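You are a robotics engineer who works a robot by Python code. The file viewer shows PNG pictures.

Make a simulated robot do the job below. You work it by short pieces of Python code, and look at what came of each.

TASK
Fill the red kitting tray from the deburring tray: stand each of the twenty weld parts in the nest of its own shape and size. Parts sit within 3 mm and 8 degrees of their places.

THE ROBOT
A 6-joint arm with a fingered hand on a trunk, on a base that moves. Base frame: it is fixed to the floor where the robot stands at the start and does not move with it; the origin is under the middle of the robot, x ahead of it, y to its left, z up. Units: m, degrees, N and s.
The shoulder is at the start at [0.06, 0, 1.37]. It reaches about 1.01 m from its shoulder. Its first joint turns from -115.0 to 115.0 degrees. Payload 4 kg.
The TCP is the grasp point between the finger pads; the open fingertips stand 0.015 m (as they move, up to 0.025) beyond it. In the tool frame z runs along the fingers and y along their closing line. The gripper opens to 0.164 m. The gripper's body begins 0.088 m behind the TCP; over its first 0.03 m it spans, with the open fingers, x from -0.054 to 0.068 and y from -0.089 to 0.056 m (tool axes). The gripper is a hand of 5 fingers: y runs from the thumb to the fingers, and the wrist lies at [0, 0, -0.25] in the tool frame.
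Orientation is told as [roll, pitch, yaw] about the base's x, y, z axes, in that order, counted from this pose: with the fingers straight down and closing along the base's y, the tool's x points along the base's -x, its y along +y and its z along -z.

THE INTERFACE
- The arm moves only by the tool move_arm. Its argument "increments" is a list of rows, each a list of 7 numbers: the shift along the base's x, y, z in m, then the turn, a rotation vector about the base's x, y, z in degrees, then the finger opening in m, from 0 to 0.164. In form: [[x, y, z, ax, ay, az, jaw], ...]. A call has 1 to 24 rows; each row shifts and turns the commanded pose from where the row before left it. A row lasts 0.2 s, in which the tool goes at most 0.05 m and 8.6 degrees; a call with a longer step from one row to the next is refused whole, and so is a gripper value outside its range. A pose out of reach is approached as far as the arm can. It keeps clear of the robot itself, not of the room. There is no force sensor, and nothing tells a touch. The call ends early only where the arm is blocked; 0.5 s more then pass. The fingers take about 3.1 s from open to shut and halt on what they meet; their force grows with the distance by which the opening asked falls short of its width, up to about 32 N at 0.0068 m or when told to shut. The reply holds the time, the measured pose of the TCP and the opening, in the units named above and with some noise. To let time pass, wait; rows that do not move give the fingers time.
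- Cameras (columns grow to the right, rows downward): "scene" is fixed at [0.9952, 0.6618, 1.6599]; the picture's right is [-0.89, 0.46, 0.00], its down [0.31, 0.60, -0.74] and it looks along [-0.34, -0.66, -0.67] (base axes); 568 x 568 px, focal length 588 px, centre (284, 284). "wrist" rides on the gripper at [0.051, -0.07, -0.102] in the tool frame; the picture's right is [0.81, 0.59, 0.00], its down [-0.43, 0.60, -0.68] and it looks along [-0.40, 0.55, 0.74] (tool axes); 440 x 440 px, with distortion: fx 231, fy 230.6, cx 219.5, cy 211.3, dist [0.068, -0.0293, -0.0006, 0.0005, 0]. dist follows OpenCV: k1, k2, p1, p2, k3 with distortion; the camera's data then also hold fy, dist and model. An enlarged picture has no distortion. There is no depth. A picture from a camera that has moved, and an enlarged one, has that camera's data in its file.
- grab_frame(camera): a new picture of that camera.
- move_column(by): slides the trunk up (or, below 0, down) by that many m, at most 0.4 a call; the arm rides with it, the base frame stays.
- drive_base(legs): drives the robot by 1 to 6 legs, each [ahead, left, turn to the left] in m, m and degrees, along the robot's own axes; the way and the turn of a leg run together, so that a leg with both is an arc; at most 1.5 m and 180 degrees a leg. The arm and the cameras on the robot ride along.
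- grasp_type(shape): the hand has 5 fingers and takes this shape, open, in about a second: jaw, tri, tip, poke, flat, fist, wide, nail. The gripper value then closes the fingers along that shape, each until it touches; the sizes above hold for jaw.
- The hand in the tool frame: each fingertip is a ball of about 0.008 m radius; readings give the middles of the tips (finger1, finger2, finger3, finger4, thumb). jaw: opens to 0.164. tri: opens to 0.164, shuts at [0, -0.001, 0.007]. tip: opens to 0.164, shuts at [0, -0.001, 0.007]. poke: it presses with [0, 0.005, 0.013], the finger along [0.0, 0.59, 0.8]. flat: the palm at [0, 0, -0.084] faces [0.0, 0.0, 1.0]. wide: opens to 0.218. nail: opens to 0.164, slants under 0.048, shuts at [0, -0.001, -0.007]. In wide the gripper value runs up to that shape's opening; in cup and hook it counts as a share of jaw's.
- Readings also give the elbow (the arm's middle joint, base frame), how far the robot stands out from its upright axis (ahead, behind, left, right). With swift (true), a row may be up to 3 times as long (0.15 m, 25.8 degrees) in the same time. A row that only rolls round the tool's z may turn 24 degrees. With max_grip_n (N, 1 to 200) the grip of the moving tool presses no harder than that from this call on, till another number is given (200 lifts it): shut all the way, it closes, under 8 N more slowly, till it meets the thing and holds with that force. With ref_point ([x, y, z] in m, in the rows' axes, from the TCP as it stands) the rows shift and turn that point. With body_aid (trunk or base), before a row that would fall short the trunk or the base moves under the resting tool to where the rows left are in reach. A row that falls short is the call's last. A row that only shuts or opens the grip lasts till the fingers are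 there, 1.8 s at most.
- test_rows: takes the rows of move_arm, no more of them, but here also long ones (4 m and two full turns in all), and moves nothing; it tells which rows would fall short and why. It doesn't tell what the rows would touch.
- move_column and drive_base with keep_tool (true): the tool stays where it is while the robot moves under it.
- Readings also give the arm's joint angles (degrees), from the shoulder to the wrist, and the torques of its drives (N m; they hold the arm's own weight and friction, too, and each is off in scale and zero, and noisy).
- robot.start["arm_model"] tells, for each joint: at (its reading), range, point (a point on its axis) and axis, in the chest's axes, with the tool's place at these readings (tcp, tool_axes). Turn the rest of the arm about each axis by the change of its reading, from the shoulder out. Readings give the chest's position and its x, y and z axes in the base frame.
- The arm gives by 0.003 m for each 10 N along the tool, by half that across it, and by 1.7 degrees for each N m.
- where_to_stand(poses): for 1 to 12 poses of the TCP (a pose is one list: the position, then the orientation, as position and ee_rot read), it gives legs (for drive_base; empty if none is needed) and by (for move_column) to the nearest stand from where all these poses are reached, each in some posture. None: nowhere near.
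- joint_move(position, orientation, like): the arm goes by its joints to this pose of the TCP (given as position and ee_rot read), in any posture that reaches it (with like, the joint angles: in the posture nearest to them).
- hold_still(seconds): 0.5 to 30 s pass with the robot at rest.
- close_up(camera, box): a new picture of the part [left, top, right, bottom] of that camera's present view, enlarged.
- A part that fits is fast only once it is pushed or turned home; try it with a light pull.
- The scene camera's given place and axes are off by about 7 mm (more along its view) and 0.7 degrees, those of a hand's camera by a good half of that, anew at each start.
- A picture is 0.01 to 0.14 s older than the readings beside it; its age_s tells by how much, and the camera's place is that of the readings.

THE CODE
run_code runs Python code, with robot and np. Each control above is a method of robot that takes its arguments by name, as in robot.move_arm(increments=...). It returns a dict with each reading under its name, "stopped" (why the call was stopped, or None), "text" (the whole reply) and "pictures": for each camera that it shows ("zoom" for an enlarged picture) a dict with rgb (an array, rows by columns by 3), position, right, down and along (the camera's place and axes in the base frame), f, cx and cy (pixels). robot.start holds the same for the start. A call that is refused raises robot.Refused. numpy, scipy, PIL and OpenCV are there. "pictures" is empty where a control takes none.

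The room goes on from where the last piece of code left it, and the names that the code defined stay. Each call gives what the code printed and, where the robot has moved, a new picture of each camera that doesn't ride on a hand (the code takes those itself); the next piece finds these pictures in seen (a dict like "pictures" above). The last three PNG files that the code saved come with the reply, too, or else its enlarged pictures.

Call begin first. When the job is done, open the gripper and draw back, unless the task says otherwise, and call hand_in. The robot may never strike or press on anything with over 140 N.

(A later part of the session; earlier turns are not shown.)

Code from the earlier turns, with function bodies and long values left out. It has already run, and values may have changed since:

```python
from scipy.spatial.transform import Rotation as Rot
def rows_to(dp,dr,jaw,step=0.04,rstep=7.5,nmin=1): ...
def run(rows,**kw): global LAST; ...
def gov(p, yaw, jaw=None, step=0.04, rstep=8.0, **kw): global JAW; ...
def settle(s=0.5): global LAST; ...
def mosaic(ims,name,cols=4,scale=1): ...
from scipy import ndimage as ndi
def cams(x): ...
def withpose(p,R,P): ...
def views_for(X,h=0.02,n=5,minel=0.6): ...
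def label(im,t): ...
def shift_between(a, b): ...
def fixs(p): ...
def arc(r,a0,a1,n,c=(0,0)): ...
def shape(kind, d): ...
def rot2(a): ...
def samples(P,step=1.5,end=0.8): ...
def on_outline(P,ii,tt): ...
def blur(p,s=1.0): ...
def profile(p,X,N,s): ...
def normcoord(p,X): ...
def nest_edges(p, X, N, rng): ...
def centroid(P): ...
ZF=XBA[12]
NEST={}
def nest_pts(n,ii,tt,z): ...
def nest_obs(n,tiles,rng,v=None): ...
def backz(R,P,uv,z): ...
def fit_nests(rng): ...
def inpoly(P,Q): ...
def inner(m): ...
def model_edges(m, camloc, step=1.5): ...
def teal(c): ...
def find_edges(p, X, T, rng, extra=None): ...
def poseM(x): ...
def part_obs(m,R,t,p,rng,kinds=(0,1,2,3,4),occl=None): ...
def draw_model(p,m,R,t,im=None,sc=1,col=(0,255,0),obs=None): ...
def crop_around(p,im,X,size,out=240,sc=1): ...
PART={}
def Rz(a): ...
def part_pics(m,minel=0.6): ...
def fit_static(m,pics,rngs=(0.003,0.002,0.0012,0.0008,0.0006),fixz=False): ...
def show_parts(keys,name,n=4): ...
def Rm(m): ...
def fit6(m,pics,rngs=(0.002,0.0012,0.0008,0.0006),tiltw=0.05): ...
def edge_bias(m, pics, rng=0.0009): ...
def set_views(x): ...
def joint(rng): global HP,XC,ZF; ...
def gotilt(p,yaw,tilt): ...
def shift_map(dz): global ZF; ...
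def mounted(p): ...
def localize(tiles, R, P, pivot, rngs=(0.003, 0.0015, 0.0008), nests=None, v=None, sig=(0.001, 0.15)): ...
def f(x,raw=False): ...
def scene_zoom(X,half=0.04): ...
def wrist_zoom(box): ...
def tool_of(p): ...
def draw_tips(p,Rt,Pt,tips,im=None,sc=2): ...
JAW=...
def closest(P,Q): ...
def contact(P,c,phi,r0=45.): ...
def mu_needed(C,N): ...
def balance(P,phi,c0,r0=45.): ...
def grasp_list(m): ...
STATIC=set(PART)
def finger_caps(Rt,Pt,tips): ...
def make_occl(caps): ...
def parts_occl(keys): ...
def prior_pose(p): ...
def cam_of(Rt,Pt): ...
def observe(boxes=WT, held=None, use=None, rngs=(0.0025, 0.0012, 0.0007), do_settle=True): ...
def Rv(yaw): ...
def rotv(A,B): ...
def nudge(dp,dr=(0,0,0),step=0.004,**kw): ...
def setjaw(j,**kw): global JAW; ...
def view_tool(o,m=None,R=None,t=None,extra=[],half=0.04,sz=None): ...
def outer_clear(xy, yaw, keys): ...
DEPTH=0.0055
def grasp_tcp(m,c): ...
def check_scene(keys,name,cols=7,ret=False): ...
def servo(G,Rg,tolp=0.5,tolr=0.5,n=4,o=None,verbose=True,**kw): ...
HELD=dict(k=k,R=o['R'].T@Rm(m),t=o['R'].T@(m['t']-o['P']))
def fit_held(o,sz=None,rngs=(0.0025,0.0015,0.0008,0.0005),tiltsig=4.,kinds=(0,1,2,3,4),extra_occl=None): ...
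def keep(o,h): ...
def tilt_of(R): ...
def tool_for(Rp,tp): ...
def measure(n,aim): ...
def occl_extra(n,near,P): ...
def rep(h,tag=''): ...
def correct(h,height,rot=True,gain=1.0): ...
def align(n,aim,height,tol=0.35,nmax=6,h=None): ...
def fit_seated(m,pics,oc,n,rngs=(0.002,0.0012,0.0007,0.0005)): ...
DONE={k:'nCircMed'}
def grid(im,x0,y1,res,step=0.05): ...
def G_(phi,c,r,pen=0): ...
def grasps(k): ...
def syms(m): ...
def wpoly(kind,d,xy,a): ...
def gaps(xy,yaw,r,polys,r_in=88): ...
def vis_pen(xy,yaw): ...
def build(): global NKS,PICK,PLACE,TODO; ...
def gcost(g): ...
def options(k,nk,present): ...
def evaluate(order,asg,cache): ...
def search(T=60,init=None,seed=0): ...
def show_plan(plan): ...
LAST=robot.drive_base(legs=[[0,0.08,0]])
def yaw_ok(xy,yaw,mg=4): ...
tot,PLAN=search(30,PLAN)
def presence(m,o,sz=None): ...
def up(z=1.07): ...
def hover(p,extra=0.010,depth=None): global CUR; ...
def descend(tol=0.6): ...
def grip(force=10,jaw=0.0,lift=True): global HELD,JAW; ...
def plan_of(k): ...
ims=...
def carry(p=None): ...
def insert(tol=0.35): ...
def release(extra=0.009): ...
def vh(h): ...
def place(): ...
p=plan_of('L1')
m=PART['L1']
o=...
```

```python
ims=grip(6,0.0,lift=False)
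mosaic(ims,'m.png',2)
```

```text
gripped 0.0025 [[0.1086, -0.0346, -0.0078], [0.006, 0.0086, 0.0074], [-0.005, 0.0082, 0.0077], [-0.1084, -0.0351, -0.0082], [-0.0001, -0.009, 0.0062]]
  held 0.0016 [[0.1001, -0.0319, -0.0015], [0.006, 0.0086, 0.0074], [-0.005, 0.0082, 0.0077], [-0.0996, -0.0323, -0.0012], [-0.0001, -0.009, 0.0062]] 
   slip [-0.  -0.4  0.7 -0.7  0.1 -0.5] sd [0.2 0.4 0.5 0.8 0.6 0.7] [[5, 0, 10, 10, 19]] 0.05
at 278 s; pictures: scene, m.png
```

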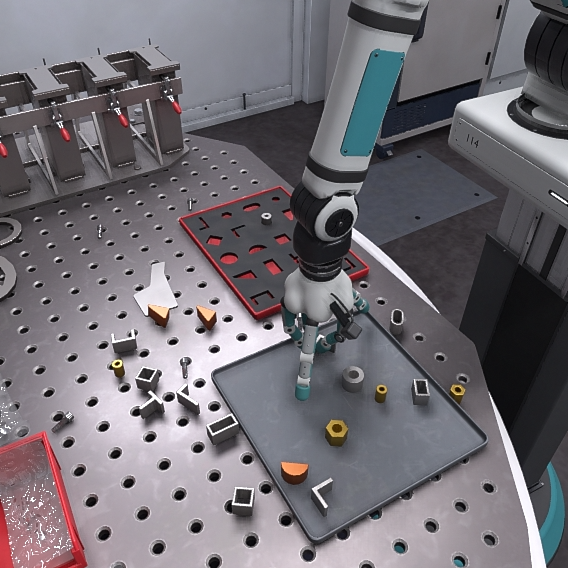

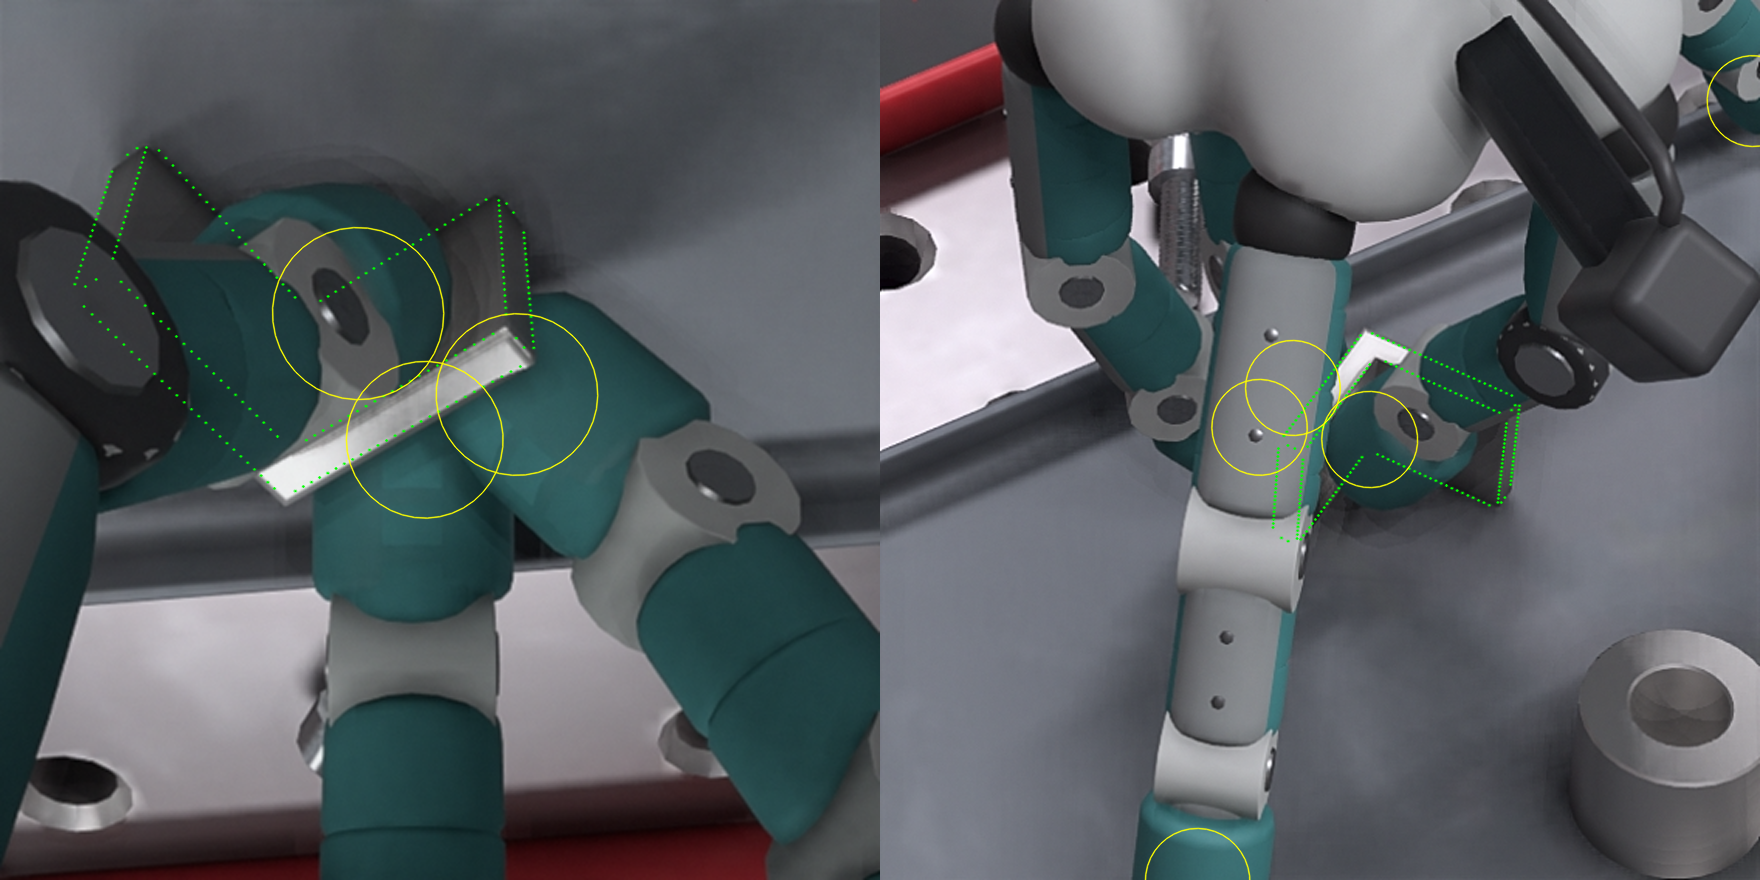

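```python
def make_occl(caps):
    C=np.concatenate([np.linspace(a,b,max(2,int(np.linalg.norm(b-a)/0.003))) for a,b,r in caps]); Rr=np.concatenate([np.full(max(2,int(np.linalg.norm(b-a)/0.003)),r) for a,b,r in caps])
    def oc(p,X):
        D=p['position']-X; L=np.linalg.norm(D,axis=1); D=D/L[:,None]; V=C[None]-X[:,None]
        t=(V*D[:,None]).sum(2); d=np.linalg.norm(V-t[...,None]*D[:,None],axis=2)
        return ((d<Rr)&(t>0.001)&(t<L[:,None])&(np.linalg.norm(C-p['position'],axis=1)>Rr+0.005)).any(1)
    return oc
def find_edges(p,X,T,rng,extra=None):
    V=X-p['position']; dist=np.linalg.norm(V,axis=1,keepdims=True); V=V/dist
    N=np.cross(T,V); nn=np.linalg.norm(N,axis=1,keepdims=True); N=N/np.maximum(nn,1e-6)
    ds=0.00005; s=np.arange(-rng-0.0005,rng+0.0005,ds)
    pr=0;ok=nn[:,0]>0.25
    for o in(-0.0004,0,0.0004):
        a,b=profile(p,X+T*o,N,s); pr=pr+a/3; ok&=b
    g=np.linalg.norm(ndi.gaussian_filter1d(np.sqrt(pr+10),max(2,float(np.median(dist))/p['f']*0.6/ds),axis=1,order=1),axis=2)*0.0002/ds
    pk=(g[:,1:-1]>=g[:,:-2])&(g[:,1:-1]>g[:,2:])&(np.abs(s[1:-1])<=rng)
    sc=np.where(pk,np.sqrt(g[:,1:-1])*np.exp(-0.5*(s[1:-1]/rng/0.9)**2),0)
    j=sc.argmax(1)+1; i=np.arange(len(X)); gi=g[i,j]; tl=teal(pr); a=tl[i,np.maximum(j-9,0)]; b=tl[i,np.minimum(j+9,len(s)-1)]
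    ok&=(sc.max(1)>0)&(gi>0.13)&~(a&b)
    find_edges.teal=a|b
    return s[j],N,ok,gi
def part_obs(m,R,t,p,rng,kinds=(0,1,2,3,4),occl=None):
    X,T,K=model_edges(m,(p['position']-t)@R*1000); s=np.isin(K,kinds); X,T,K=X[s],T[s],K[s]
    Xw=X@R.T/1000+t;Tw=T@R.T
    e,N,ok,g=find_edges(p,Xw,Tw,rng); ok&=~(find_edges.teal&((K==2)|(K==4)|(K==1)))
    if occl is not None: ok&=~occl(p,Xw)
    return dict(X=X[ok],Y=(Xw+N*e[:,None])[ok],N=N[ok],K=K[ok],g=g[ok],e=e[ok],p=p,tot=len(X))
run(rows_to([0,0,0.012],[0,0,0],JAW,step=0.003)+rows_to([0,0,0.02],[0,0,0],JAW,step=0.01))
o=observe(held='L1'); h=fit_held(o,rngs=(0.0035,0.0025,0.0015,0.0008,0.0005)); CUR['o']=o; CUR['h']=h
print('  held',LAST['width'],o['tips'].tolist(),'\n   slip',np.round(h['x'],1),'sd',np.round(h['sd'],1),h['n'],h['med'])
mosaic(view_tool(o,m,h['R'],h['t']),'m.png',2)
```

```text
held 0.0012 [[0.089, -0.0289, 0.0044], [0.0074, 0.0076, 0.0061], [-0.005, 0.0082, 0.0077], [-0.0902, -0.0291, 0.0056], [0.0006, -0.0095, 0.0073]] 
   slip [-0.  -0.1  0.9 -1.4  1.2  0.5] sd [0.2 0.6 0.6 0.8 0.6 0.6] [[24, 0, 7, 14, 16]] 0.04
at 280 s; pictures: scene, m.png
```

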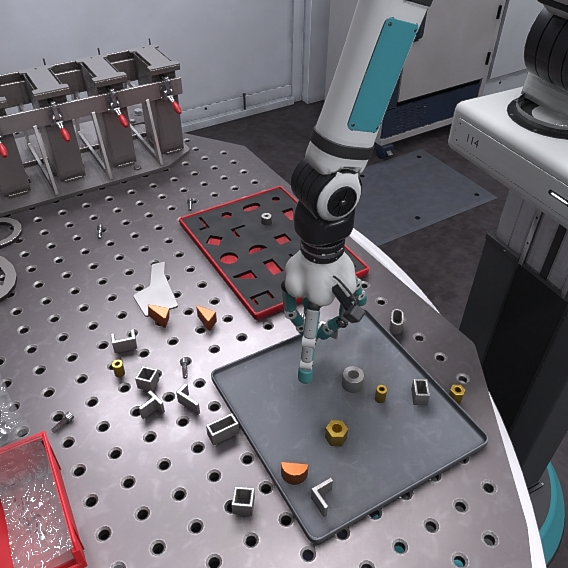

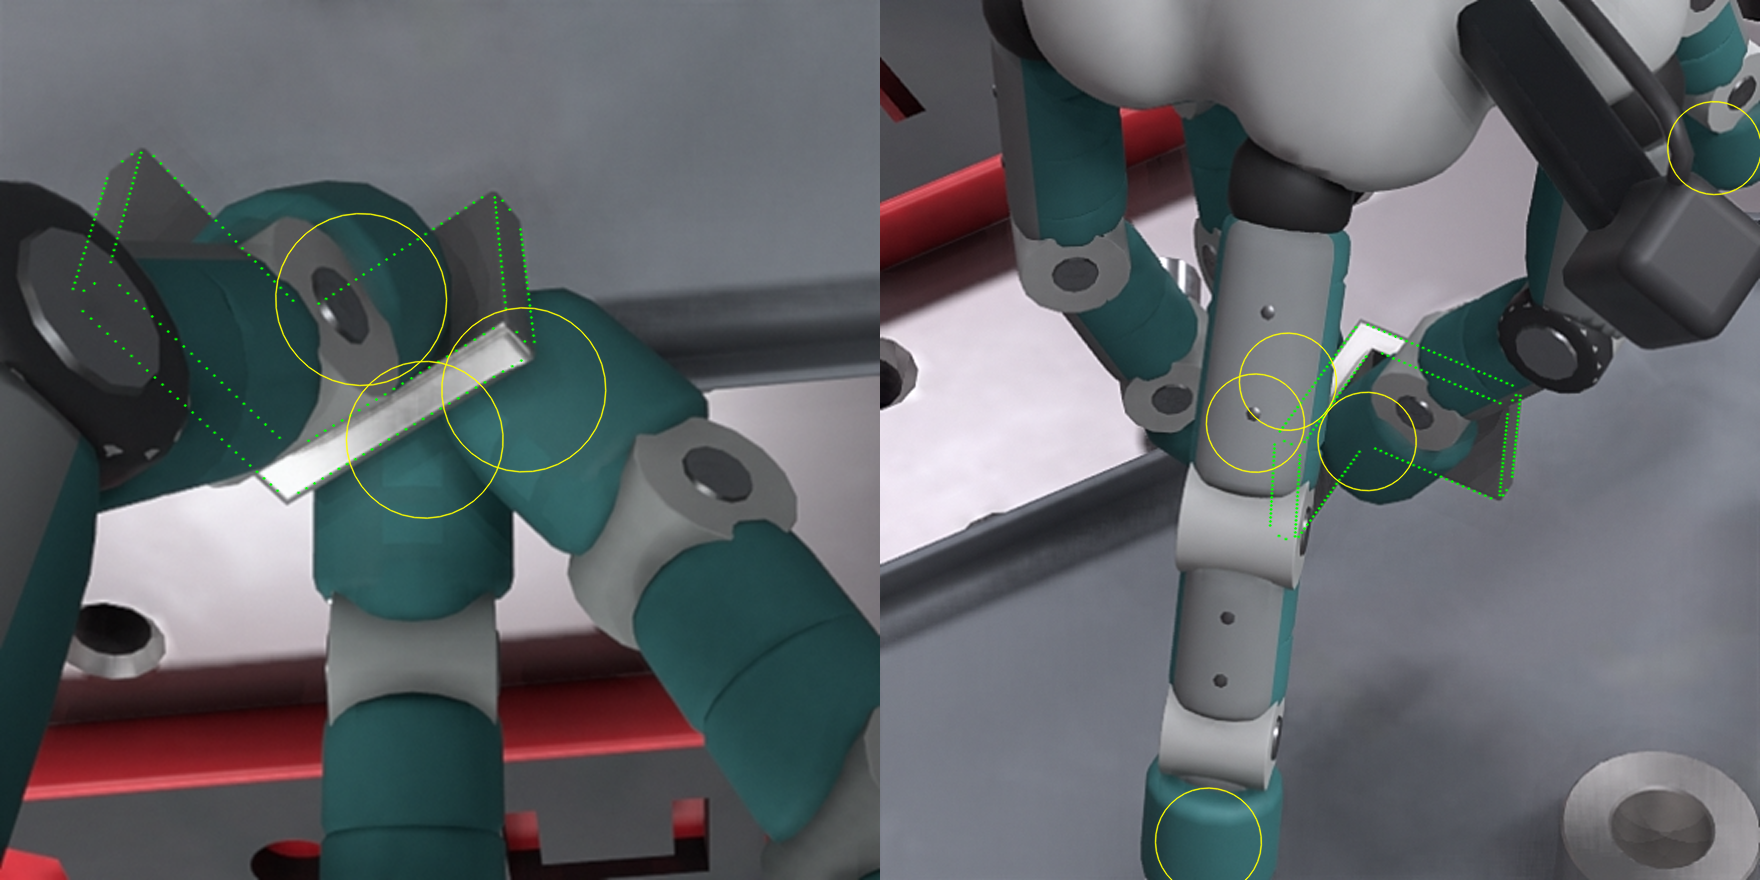

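```python
h=carry(); print(h['n'],LAST['width']); mosaic(vh(h),'m.png',2)
```

```text
over off [-1.94 -0.28 16.69] rot [ 0.18 -2.5   1.18] err 2.28 low 16.04 slip [-0.4 -0.6 -0.6  1.9 -1.4  0.9] sd [0.1 0.2 0.1 0.5 0.4 0.4] n [63, 40] med 0.09 loc (100, 132, 0.05)
[[23, 0, 8, 14, 18], [18, 0, 4, 13, 5]] 0.0011
at 287 s; pictures: scene, m.png
```

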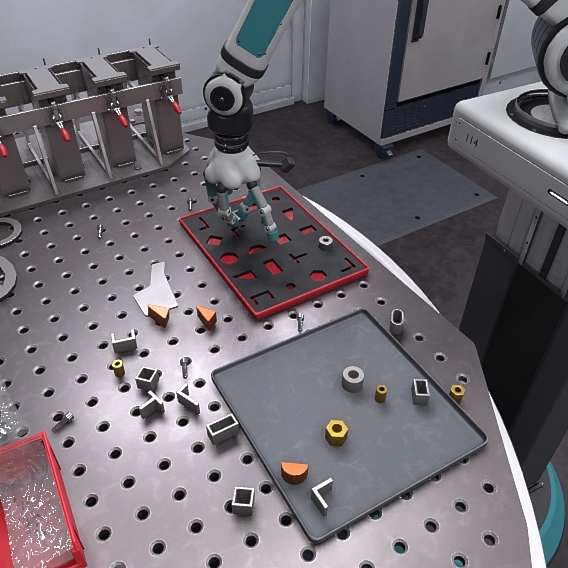

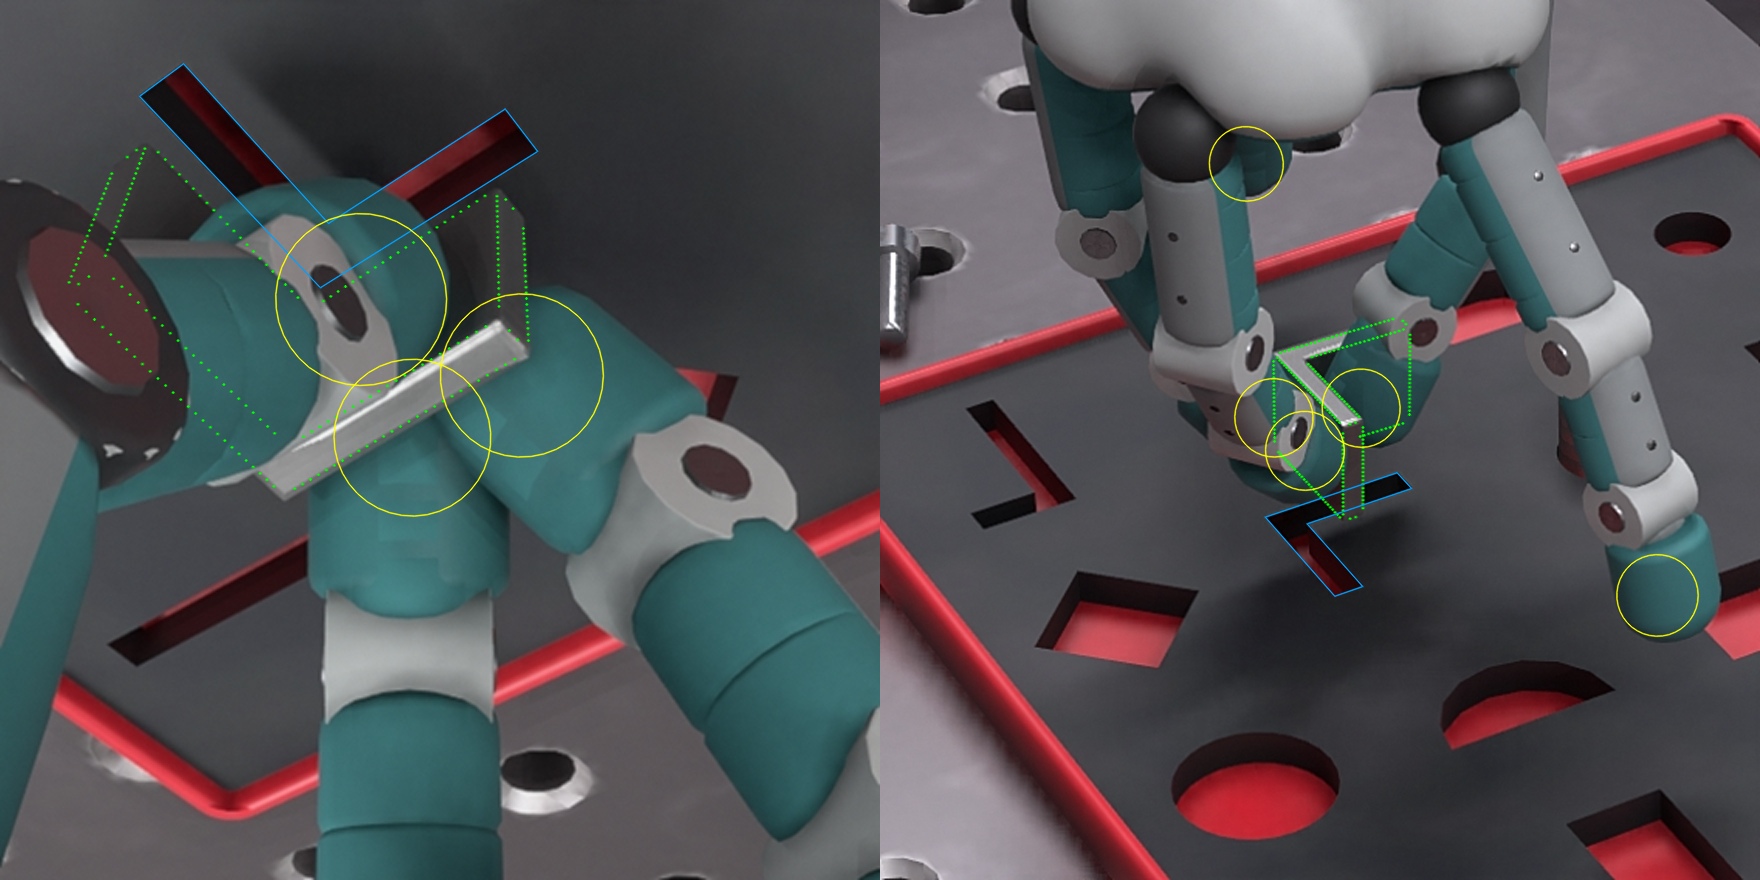

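```python
_vt=view_tool
GAM=np.clip(255*(np.arange(256)/255)**0.62,0,255).astype(np.uint8)
def view_tool(*a,**k): return [GAM[i] for i in _vt(*a,**k)]
h=insert(); ims=vh(h)
if CUR['in']: ims+=release()
mosaic(ims,'m.png',2,0.8)
```

```text
align off [-0.05 -0.26  6.21] rot [0.37 0.16 0.09] err 0.28 low 6.07 slip [-0.1  0.1  0.2  0.   0.2 -0.1] sd [0.1 0.1 0.1 0.4 0.4 0.3] n [64, 51] med 0.07 loc (100, 118, 0.04)
  align off [-0.68  0.04  2.85] rot [0.4  0.17 0.08] err 0.70 low 2.71 slip [ 0.   0.  -0.1  0.   0.   0. ] sd [0.1 0.1 0.1 0.4 0.4 0.3] n [63, 51] med 0.05 loc (100, 112, 0.04)
  align off [ 0.35 -0.47  2.75] rot [0.41 0.21 0.23] err 0.67 low 2.59 slip [-0.   0.   0.1  0.   0.   0.2] sd [0.1 0.1 0.1 0.4 0.4 0.3] n [65, 51] med 0.08 loc (100, 109, 0.04)
  align off [-0.41 -0.05  1.49] rot [0.37 0.07 0.25] err 0.48 low 1.38 slip [-0.  -0.  -0.  -0.  -0.1 -0. ] sd [0.1 0.1 0.1 0.4 0.4 0.3] n [65, 51] med 0.06 loc (100, 108, 0.04)
  align off [ 0.23 -0.45  2.86] rot [0.38 0.2  0.2 ] err 0.57 low 2.71 slip [ 0.   0.  -0.  -0.   0.1 -0. ] sd [0.1 0.1 0.1 0.4 0.4 0.3] n [65, 51] med 0.07 loc (100, 110, 0.04)
  align off [0.81 0.4  2.68] rot [0.42 0.14 0.2 ] err 0.97 low 2.54 slip [-0.  -0.   0.1  0.1 -0.1 -0. ] sd [0.1 0.1 0.1 0.4 0.4 0.3] n [65, 51] med 0.08 loc (100, 109, 0.04)
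  align off [0.05 0.74 2.59] rot [0.48 0.23 0.24] err 0.81 low 2.41 slip [ 0.  -0.  -0.1 -0.   0.1  0. ] sd [0.1 0.1 0.1 0.4 0.4 0.3] n [65, 51] med 0.07 loc (100, 108, 0.03)
  not aligned
at 294 s; pictures: scene, m.png
```

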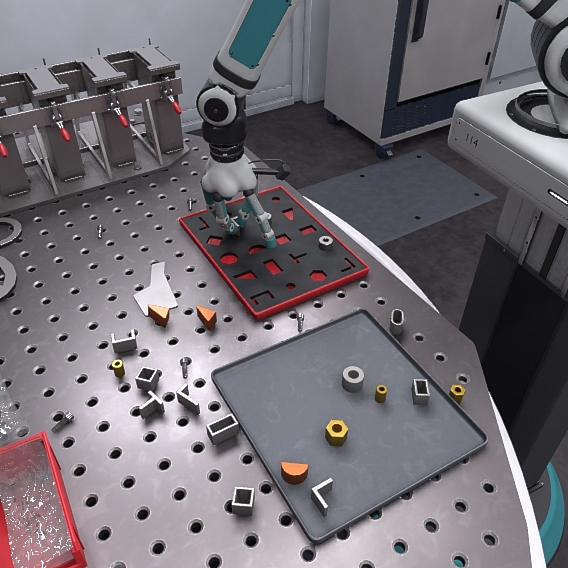

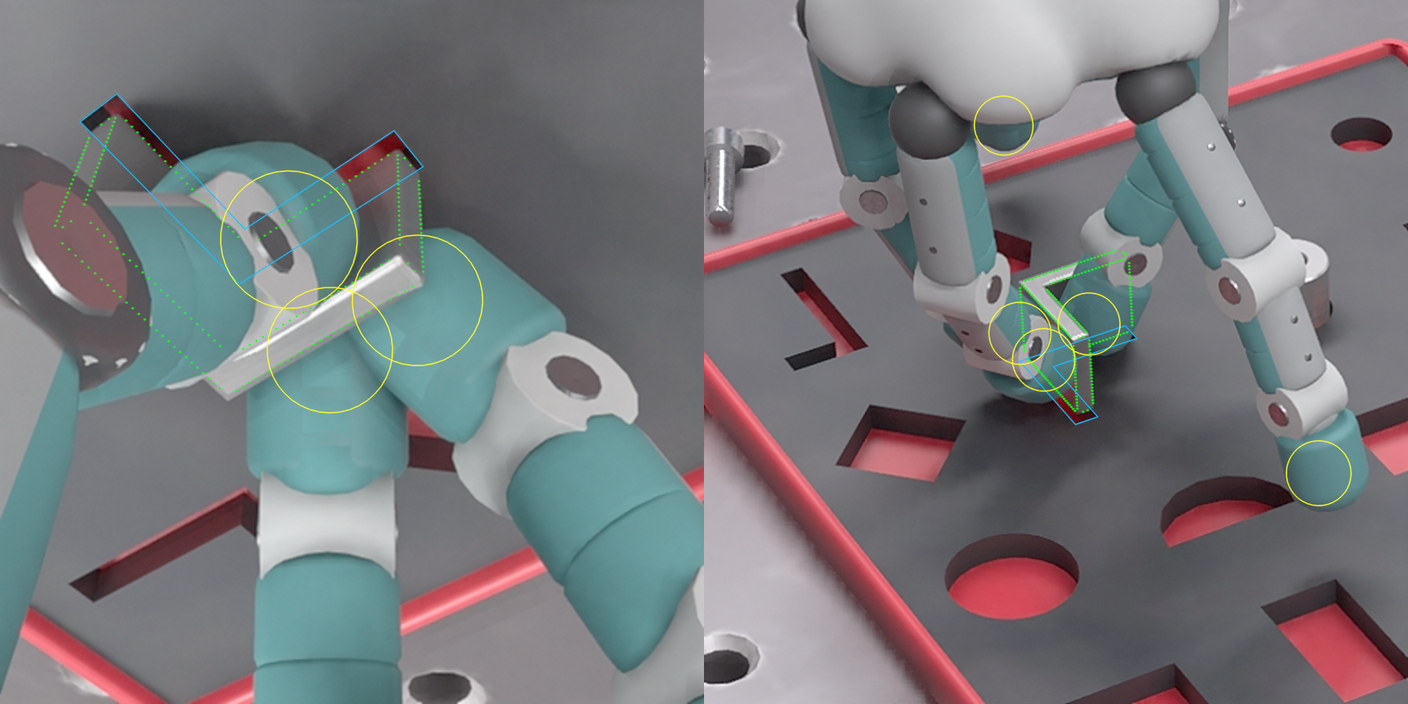

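```python
nudge([0,0,0.008]); o=observe(held='L1'); P0_=o['P'].copy(); c=np.zeros(3)
for d in [(0,0,0),(0,0,0),(.3,0,0),(.3,0,0),(.3,0,0),(-.3,0,0),(-.3,0,0),(-.3,0,0),(0,.3,0),(0,.3,0),(0,-.3,0),(0,-.3,0),(0,0,-1),(0,0,-1),(0,0,-1),(0,0,-1),(0,0,4),(0,0,-4),(0,0,4),(0,0,-4),(0,0,4)]:
    nudge(np.array(d)/1000); c+=d; o=observe(held='L1'); e=(o['P']-P0_)*1000
    print(d,np.round(e,2),'err',np.round(e-c,2),'read',np.round((np.array(LAST['position'])-P0_)*1000-c,1),np.round(rotv(o['R'],Rv(-86)),2),LAST['time_s'])
```

```text
(0, 0, 0) [ 0.04 -0.02 -0.  ] err [ 0.04 -0.02 -0.  ] read [-0.4  1.8  0.5] [ 0.12  2.33 -1.02] 296.3
(0, 0, 0) [ 0.04 -0.02 -0.01] err [ 0.04 -0.02 -0.01] read [-0.4  1.8  0.5] [ 0.13  2.34 -1.02] 297.1
(0.3, 0, 0) [ 0.05 -0.01 -0.01] err [-0.25 -0.01 -0.01] read [-0.7  1.8  0.5] [ 0.12  2.33 -1.01] 297.9
(0.3, 0, 0) [ 0.05 -0.01 -0.01] err [-0.55 -0.01 -0.01] read [-1.   1.8  0.5] [ 0.12  2.33 -1.01] 298.7
(0.3, 0, 0) [ 1.   -0.55  0.87] err [ 0.1  -0.55  0.87] read [-0.6  0.2  1.5] [ 0.14  2.29 -1.02] 299.9
(-0.3, 0, 0) [ 0.37 -0.82  0.57] err [-0.23 -0.82  0.57] read [-1.1 -0.8  0.3] [ 0.14  2.29 -1.01] 301.0
(-0.3, 0, 0) [-0.23 -1.08  0.28] err [-0.53 -1.08  0.28] read [0.1 0.3 0.6] [ 0.12  2.29 -1.02] 302.1
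(-0.3, 0, 0) [-1.01 -0.69  0.15] err [-1.01 -0.69  0.15] read [-0.5 -0.4  0.3] [ 0.12  2.32 -1.02] 303.0
(0, 0.3, 0) [-1.   -0.7   0.15] err [-1.   -1.    0.15] read [-0.5 -0.7  0.3] [ 0.13  2.33 -1.02] 303.8
(0, 0.3, 0) [-0.53 -0.36  0.53] err [-0.53 -0.96  0.53] read [-0.6 -0.4  1.3] [ 0.13  2.32 -1.02] 305.0
(0, -0.3, 0) [-0.55 -0.34  0.53] err [-0.55 -0.64  0.53] read [-0.7 -0.1  1.3] [ 0.13  2.32 -1.03] 305.7
(0, -0.3, 0) [-0.55 -0.34  0.54] err [-0.55 -0.34  0.54] read [-0.7  0.2  1.3] [ 0.13  2.32 -1.03] 306.5
(0, 0, -1) [-0.16 -0.58 -0.71] err [-0.16 -0.58  0.29] read [0.2 0.7 0. ] [ 0.12  2.28 -1.03] 307.5
(0, 0, -1) [-0.05 -0.68 -1.81] err [-0.05 -0.68  0.19] read [-0.3  0.8  0.8] [ 0.16  2.29 -1.01] 308.5
(0, 0, -1) [-0.25 -0.51 -2.57] err [-0.25 -0.51  0.43] read [-0.2  0.9  1.5] [ 0.13  2.3  -1.03] 309.7
(0, 0, -1) [-0.11 -0.59 -3.73] err [-0.11 -0.59  0.27] read [0.7 0.9 0.4] [ 0.08  2.28 -1.03] 310.7
(0, 0, 4) [-0.63 -0.27 -0.21] err [-0.63 -0.27 -0.21] read [-0.7  0.9  1.2] [ 0.14  2.27 -1.02] 311.9
(0, 0, -4) [-0.89 -1.29 -3.31] err [-0.89 -1.29  0.69] read [-1.3  0.1  0.3] [ 0.12  2.28 -1.03] 312.8
(0, 0, 4) [-0.81 -1.29  0.49] err [-0.81 -1.29  0.49] read [-0.1 -1.2  0.3] [ 0.14  2.3  -1.01] 313.8
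(0, 0, -4) [-0.38 -1.57 -3.41] err [-0.38 -1.57  0.59] read [0.5 0.2 0. ] [ 0.12  2.3  -1.  ] 315.0
(0, 0, 4) [-0.34 -1.58  0.46] err [-0.34 -1.58  0.46] read [ 0.2 -0.2  1. ] [ 0.11  2.29 -1.04] 315.9
at 316 s; pictures: scene, 752_zoom.png, 753_zoom.png, 754_zoom.png
```

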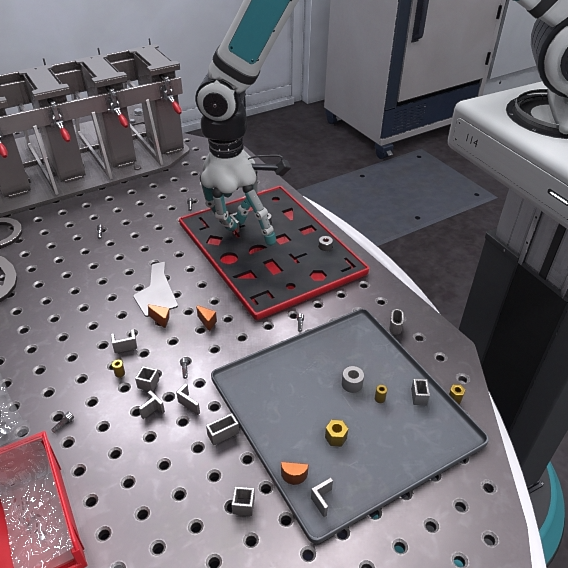

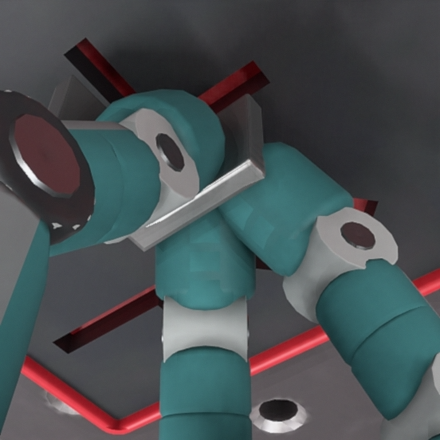

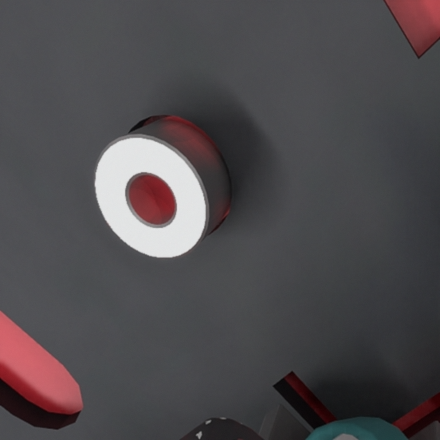

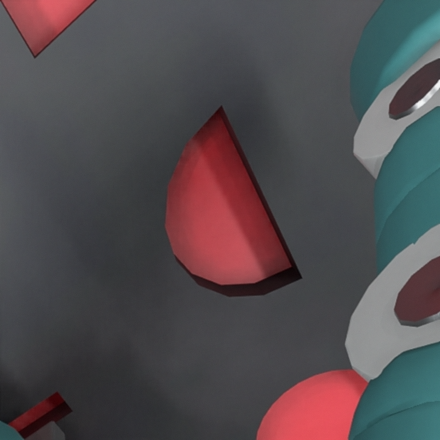

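```python
def correct(h,height,rot=True,gain=1.0):
    o=h['o']; dr=h['dr']*(np.abs(h['dr'])>np.array([1.1,1.1,0.5])) if rot else np.zeros(3)
    dR=Rot.from_rotvec(dr,degrees=True).as_matrix()
    db=h['db']*[gain,gain,1]+[0,0,height]
    dp=(h['b']+db+dR@(o['P']-h['b']))-o['P']
    nudge(dp,dr,step=0.003)
def blend(h,w=0.5):
    o=h['o']; R=o['R'].T@h['R']; t=o['R'].T@(h['t']-o['P'])
    HELD['R']=Rot.from_rotvec(w*Rot.from_matrix(R@HELD['R'].T).as_rotvec()).as_matrix()@HELD['R']; HELD['t']=HELD['t']+w*(t-HELD['t'])
def insert(tol=0.45,nmax=22,fresh=False):
    n=NEST[CUR['nk']]; aim=CUR['aim']; h=measure(n,aim) if fresh else CUR['h2']; CUR['in']=False; keep(h['o'],h); tries=0; entering=False
    for i in range(nmax):
        z=-h['db'][2]*1000; half=z-h['low']
        if entering:
            if h['high']<-0.45 and h['err']<1.25: break
            jam=np.abs(h['x'][:3]).max()>0.6 or np.abs(h['x'][3:5]).max()>1.8 or h['err']>1.0
            if not jam and entering<3: correct(h,(z-1.0)/1000,rot=False,gain=0.7); entering+=1
            else:
                tries+=1; print('  on the rim; back up'); keep(h['o'],h); correct(h,(1.5+half)/1000,rot=False); entering=False
                if tries>=3: CUR['h2']=measure(n,aim); return CUR['h2']
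        elif np.abs(h['dr'][:2]).max()>2.2 or abs(h['dr'][2])>2: correct(h,max(0.004,min(0.007,z/1000)))
        elif h['low']>5.5: correct(h,0.0035)
        elif h['low']>2.0: correct(h,(1.2+half)/1000)
        elif h['err']<tol+0.012*i: correct(h,(-1.1-half)/1000,rot=False,gain=0.7); entering=1
        else: correct(h,((1.6 if h['low']<1.15 else 0.8)+half)/1000,gain=0.9)
        h=measure(n,aim); rep(h,'enter' if entering else 'align'); CUR['h2']=h
        if not entering: blend(h)
    else: print('  not in'); return h
    for j in range(4):
        z=-h['db'][2]
        lo=(h['o']['tips']@h['o']['R'].T+h['o']['P'])[:,2].min()-0.0105-ZF
        target=max(-0.0066,z-lo+0.0002)
        if z<target+0.0009: break
        correct(h,max(target,z-0.003),rot=False,gain=0.7); h=measure(n,aim); rep(h,'deep'); CUR['h2']=h
        if h['x'][2]>1.2 or h['err']>1.5: print('  it sticks'); break
    CUR['in']=h['high']<-3.0 and h['err']<1.5; return h
def rep(h,tag=''): print(f"  {tag} off {np.round(-h['db']*1000,2)} rot {np.round(-h['dr'],1)} err {h['err']:.2f} slip {np.round(h['x'],1)} n {[sum(q) for q in h['n']]} med {h['med']} loc {h['o']['info']}")
h=insert(fresh=True); ims=vh(h)
if CUR['in']: ims+=release()
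mosaic(ims,'m.png',2,0.8)
```

```text
align off [0.41 0.97 2.98] rot [ 0.2 -0.3 -0.3] err 1.11 slip [-0.3  0.1 -0.4  0.4 -0.8 -0.6] n [64, 53] med 0.08 loc (100, 119, 0.05)
  align off [-0.26  0.21  1.22] rot [ 0.2 -0.3 -0.3] err 0.45 slip [-0.1  0.  -0.2  0.2 -0.4 -0.3] n [63, 53] med 0.08 loc (100, 113, 0.04)
  enter off [-0.13  0.13 -0.89] rot [ 0.3 -0.3 -0.3] err 0.29 slip [-0.1  0.  -0.1  0.2 -0.2 -0.1] n [57, 50] med 0.06 loc (100, 112, 0.04)
  deep off [-0.11 -0.6  -4.16] rot [ 1.2 -0.  -0. ] err 0.62 slip [ 0.  -0.1  0.3  1.1  0.   0.1] n [52, 47] med 0.1 loc (100, 101, 0.05)
  deep off [-0.59 -0.14 -4.86] rot [ 0.7  0.5 -1.7] err 1.17 slip [-0.1  0.   0.3  0.6  0.6 -1.5] n [52, 44] med 0.07 loc (100, 99, 0.06)
  SEATED? L1 ([44, 91], 0.1) [-0.38  0.15 16.11] tilt [-0.5 -0.1] turn -0.9 t 326.7
at 327 s; pictures: scene, m.png
```

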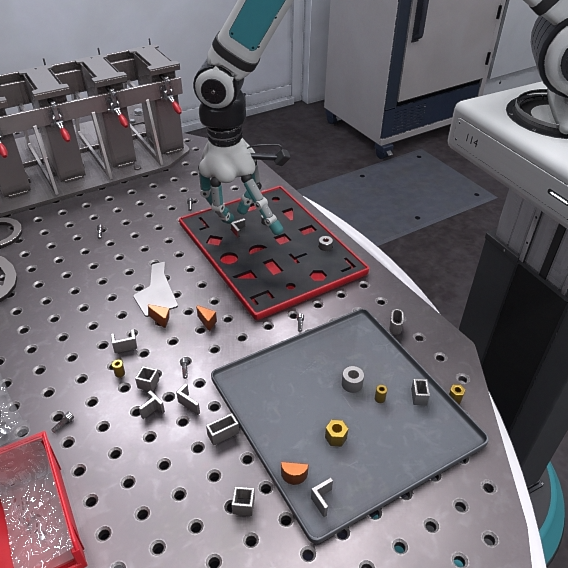

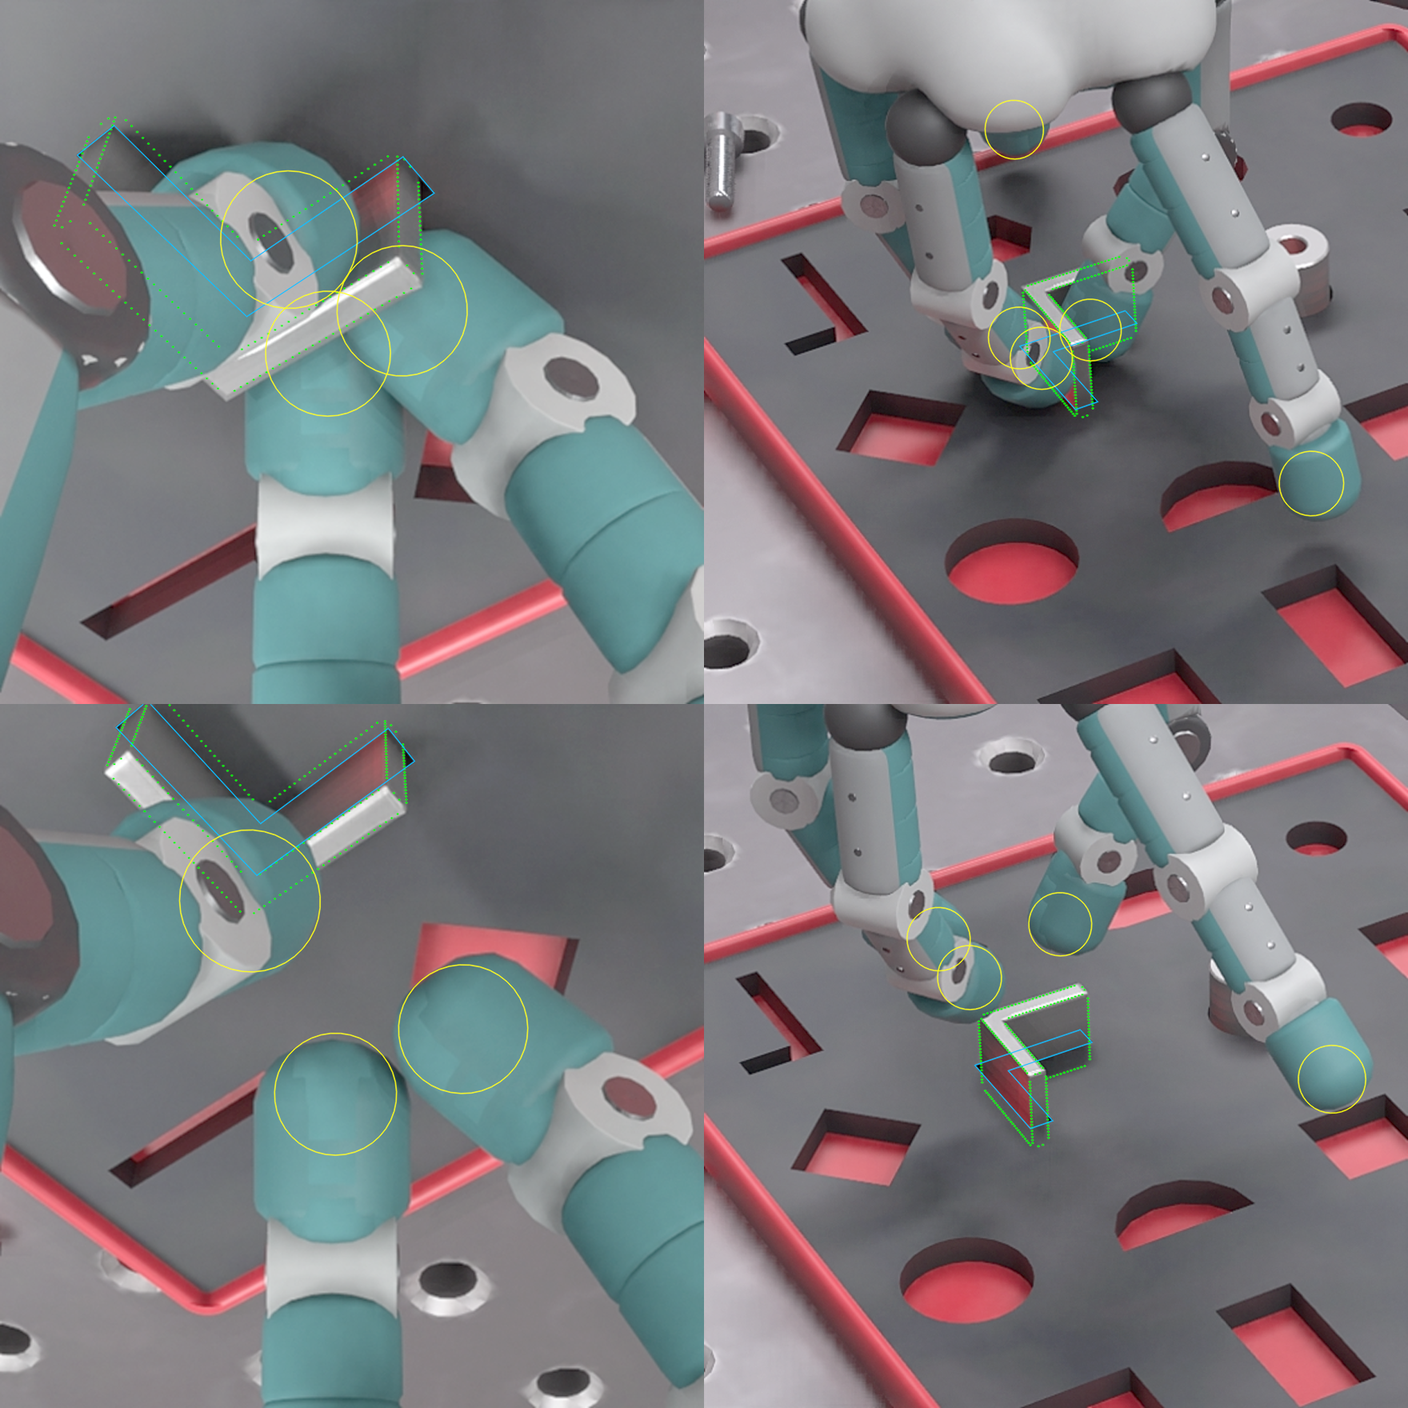

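```python
def clear_place(p):
    n=NEST[p['nk']]; ks=[q for q in STATIC if q!=p['k']]; xy=n['xy']+rot2(p['aim'])@p['g']['c']/1000
    g=gaps(xy,p['yaw2'],p['g']['r'],[wpoly(PART[q]['kind'],PART[q]['d'],PART[q]['t'],PART[q]['a']) for q in ks]); return round(g.min(),1),ks[g.argmin()]
def clear_pick(p,r_in=100):
    m=PART[p['k']]; ks=[q for q in STATIC if q!=p['k']]; xy=m['t'][:2]+rot2(m['a'])@p['g']['c']/1000
    g=gaps(xy,p['yaw'],p['g']['r'],[wpoly(PART[q]['kind'],PART[q]['d'],PART[q]['t'],PART[q]['a']) for q in ks],r_in); return round(g.min(),1),ks[g.argmin()]
m=PART['hexSmall']; yaw=-195.3; phi=(yaw-m['a'])%360; P=shape('hex',m['d']); c=balance(P,phi,(0,0)); print(phi,c,contact(P,c,phi)[0],rot2(m['a'])@c)
c=c+rot2(-m['a'])@[-0.5,0]
aim=NEST['nHexSmall']['a']+120
p=dict(k='hexSmall',nk='nHexSmall',g=G_(phi,c,18.2),yaw=yaw,aim=aim,yaw2=yaw+aim-m['a']); print(p,clear_pick(p),clear_place(p))
o=hover(p,extra=0.008,depth=0.0045)
sz=scene_zoom(m['t'],0.04)
mosaic(view_tool(o,m,Rm(m),m['t'],sz=sz),'m.png',2)
```

```text
133.48415026345992 [-0.6207  0.4741] [18.2 18.2 18.3] [-0.7766  0.0838]
{'k': 'hexSmall', 'nk': 'nHexSmall', 'g': {'phi': np.float64(133.48415026345992), 'c': array([-1.0483,  0.7333]), 'r': 18.2, 'pen': 0}, 'yaw': -195.3, 'aim': np.float64(124.33087163734452), 'yaw2': np.float64(-102.18497809919555)} (np.float64(14.3), 'rectSmall') (np.float64(5.5), 'L1')
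hover hexSmall [-0.43  1.33 -0.58  0.01  0.01  0.01] (197, 0, 0.12) [(60, 60, 66)] [-35.1, 32.3, 0.0, 139.6, -0.9, 8.2, 141.6]
at 334 s; pictures: scene, m.png
```

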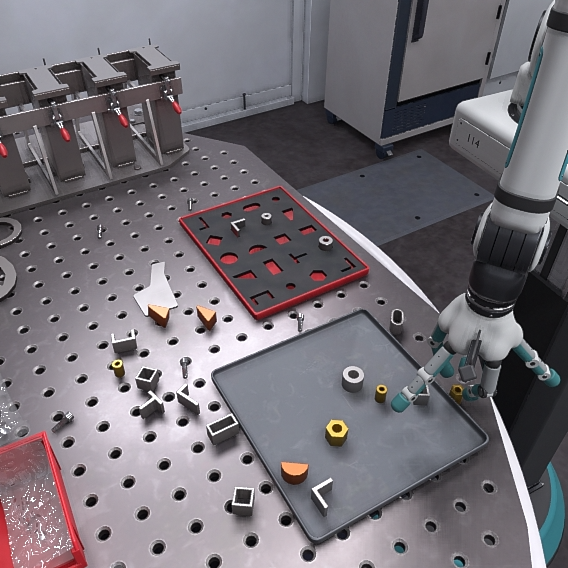

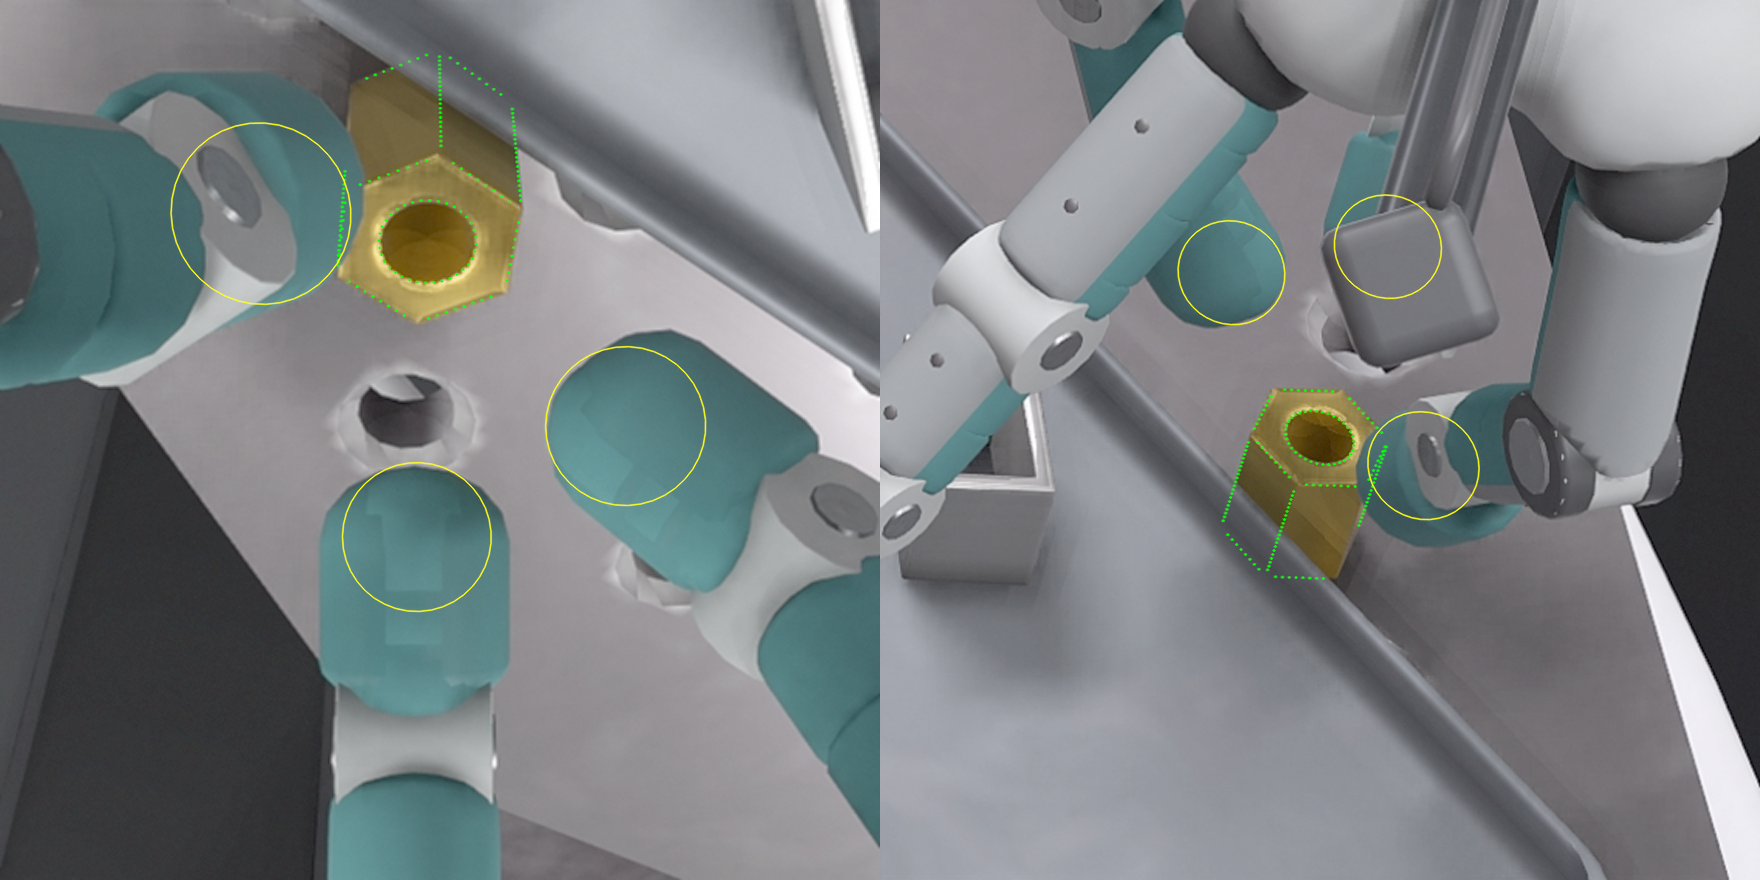

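```python
o=descend(); ims=view_tool(o,m,Rm(m),m['t'])
def grip(force=10,jaw=0.0,lift=True,side=(0,0)):
    global HELD,JAW
    k=CUR['k']; m=PART[k]; o=CUR['o']
    HELD=dict(k=k,R=o['R'].T@Rm(m),t=o['R'].T@(m['t']-o['P'])); STATIC.discard(k)
    r=setjaw(jaw,max_grip_n=force); print('  gripped',r['width'],r['fingertips'])
    if lift:
        ax=-o['R'][:,2]; run([[0,0,0,0,0,0,JAW]]+rows_to(ax*0.003+[*side,0],[0,0,0],JAW,step=0.002)+rows_to(ax*0.012,[0,0,0],JAW,step=0.004)+rows_to([0,0,0.024],[0,0,0],JAW,step=0.012))
    o=observe(held=k); h=fit_held(o,rngs=(0.0035,0.0025,0.0015,0.0008,0.0005)); CUR['o']=o; CUR['h']=h
    print('  held',LAST['width'],o['tips'].tolist(),'\n   slip',np.round(h['x'],1),'sd',np.round(h['sd'],1),h['n'],h['med'])
    CUR['held']=sum(h['n'][0])>=30 and h['med']<0.25 and np.abs(h['x'][:3]).max()<3 and np.abs(h['x'][3:5]).max()<5
    return view_tool(o,m,h['R'],h['t'])
if CUR['ok']: ims+=grip(8,side=(-0.0012,0))
mosaic(ims,'m.png',2,0.8)
```

```text
above [ -0.3   0.1 -13.3] (167, 0, 0.11)
  servo [-0.31 -0.59 -2.13] [-0.64 -0.06 -0.05] (87, 0, 0.14)
  servo [-0.14 -0.88 -2.14] [-0.09  0.54 -0.02] (85, 0, 0.13)
  servo [-0.3  -0.21 -2.47] [-0.42 -0.13 -0.1 ] (84, 0, 0.16)
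  servo [-0.27 -0.42 -1.85] [-0.21  0.3  -0.14] (87, 0, 0.16)
  at part [(66, 66, 66)]
  gripped 0.0148 [[0.1116, -0.0365, -0.0098], [0.0083, 0.0109, 0.0068], [-0.0083, 0.0125, 0.0085], [-0.1123, -0.0368, -0.011], [-0.0002, -0.019, 0.0071]]
  held 0.0157 [[0.1008, -0.0327, -0.0002], [0.0073, 0.0113, 0.0059], [-0.0089, 0.0121, 0.0072], [-0.0971, -0.0326, 0.0017], [-0.0004, -0.0181, 0.0075]] 
   slip [ 0.4 -0.2 -0.5 -1.   0.6  0.7] sd [0.8 0.7 1.3 1.6 1.9 2.3] [[10, 16, 0, 2, 5]] 0.16
at 344 s; pictures: scene, m.png
```

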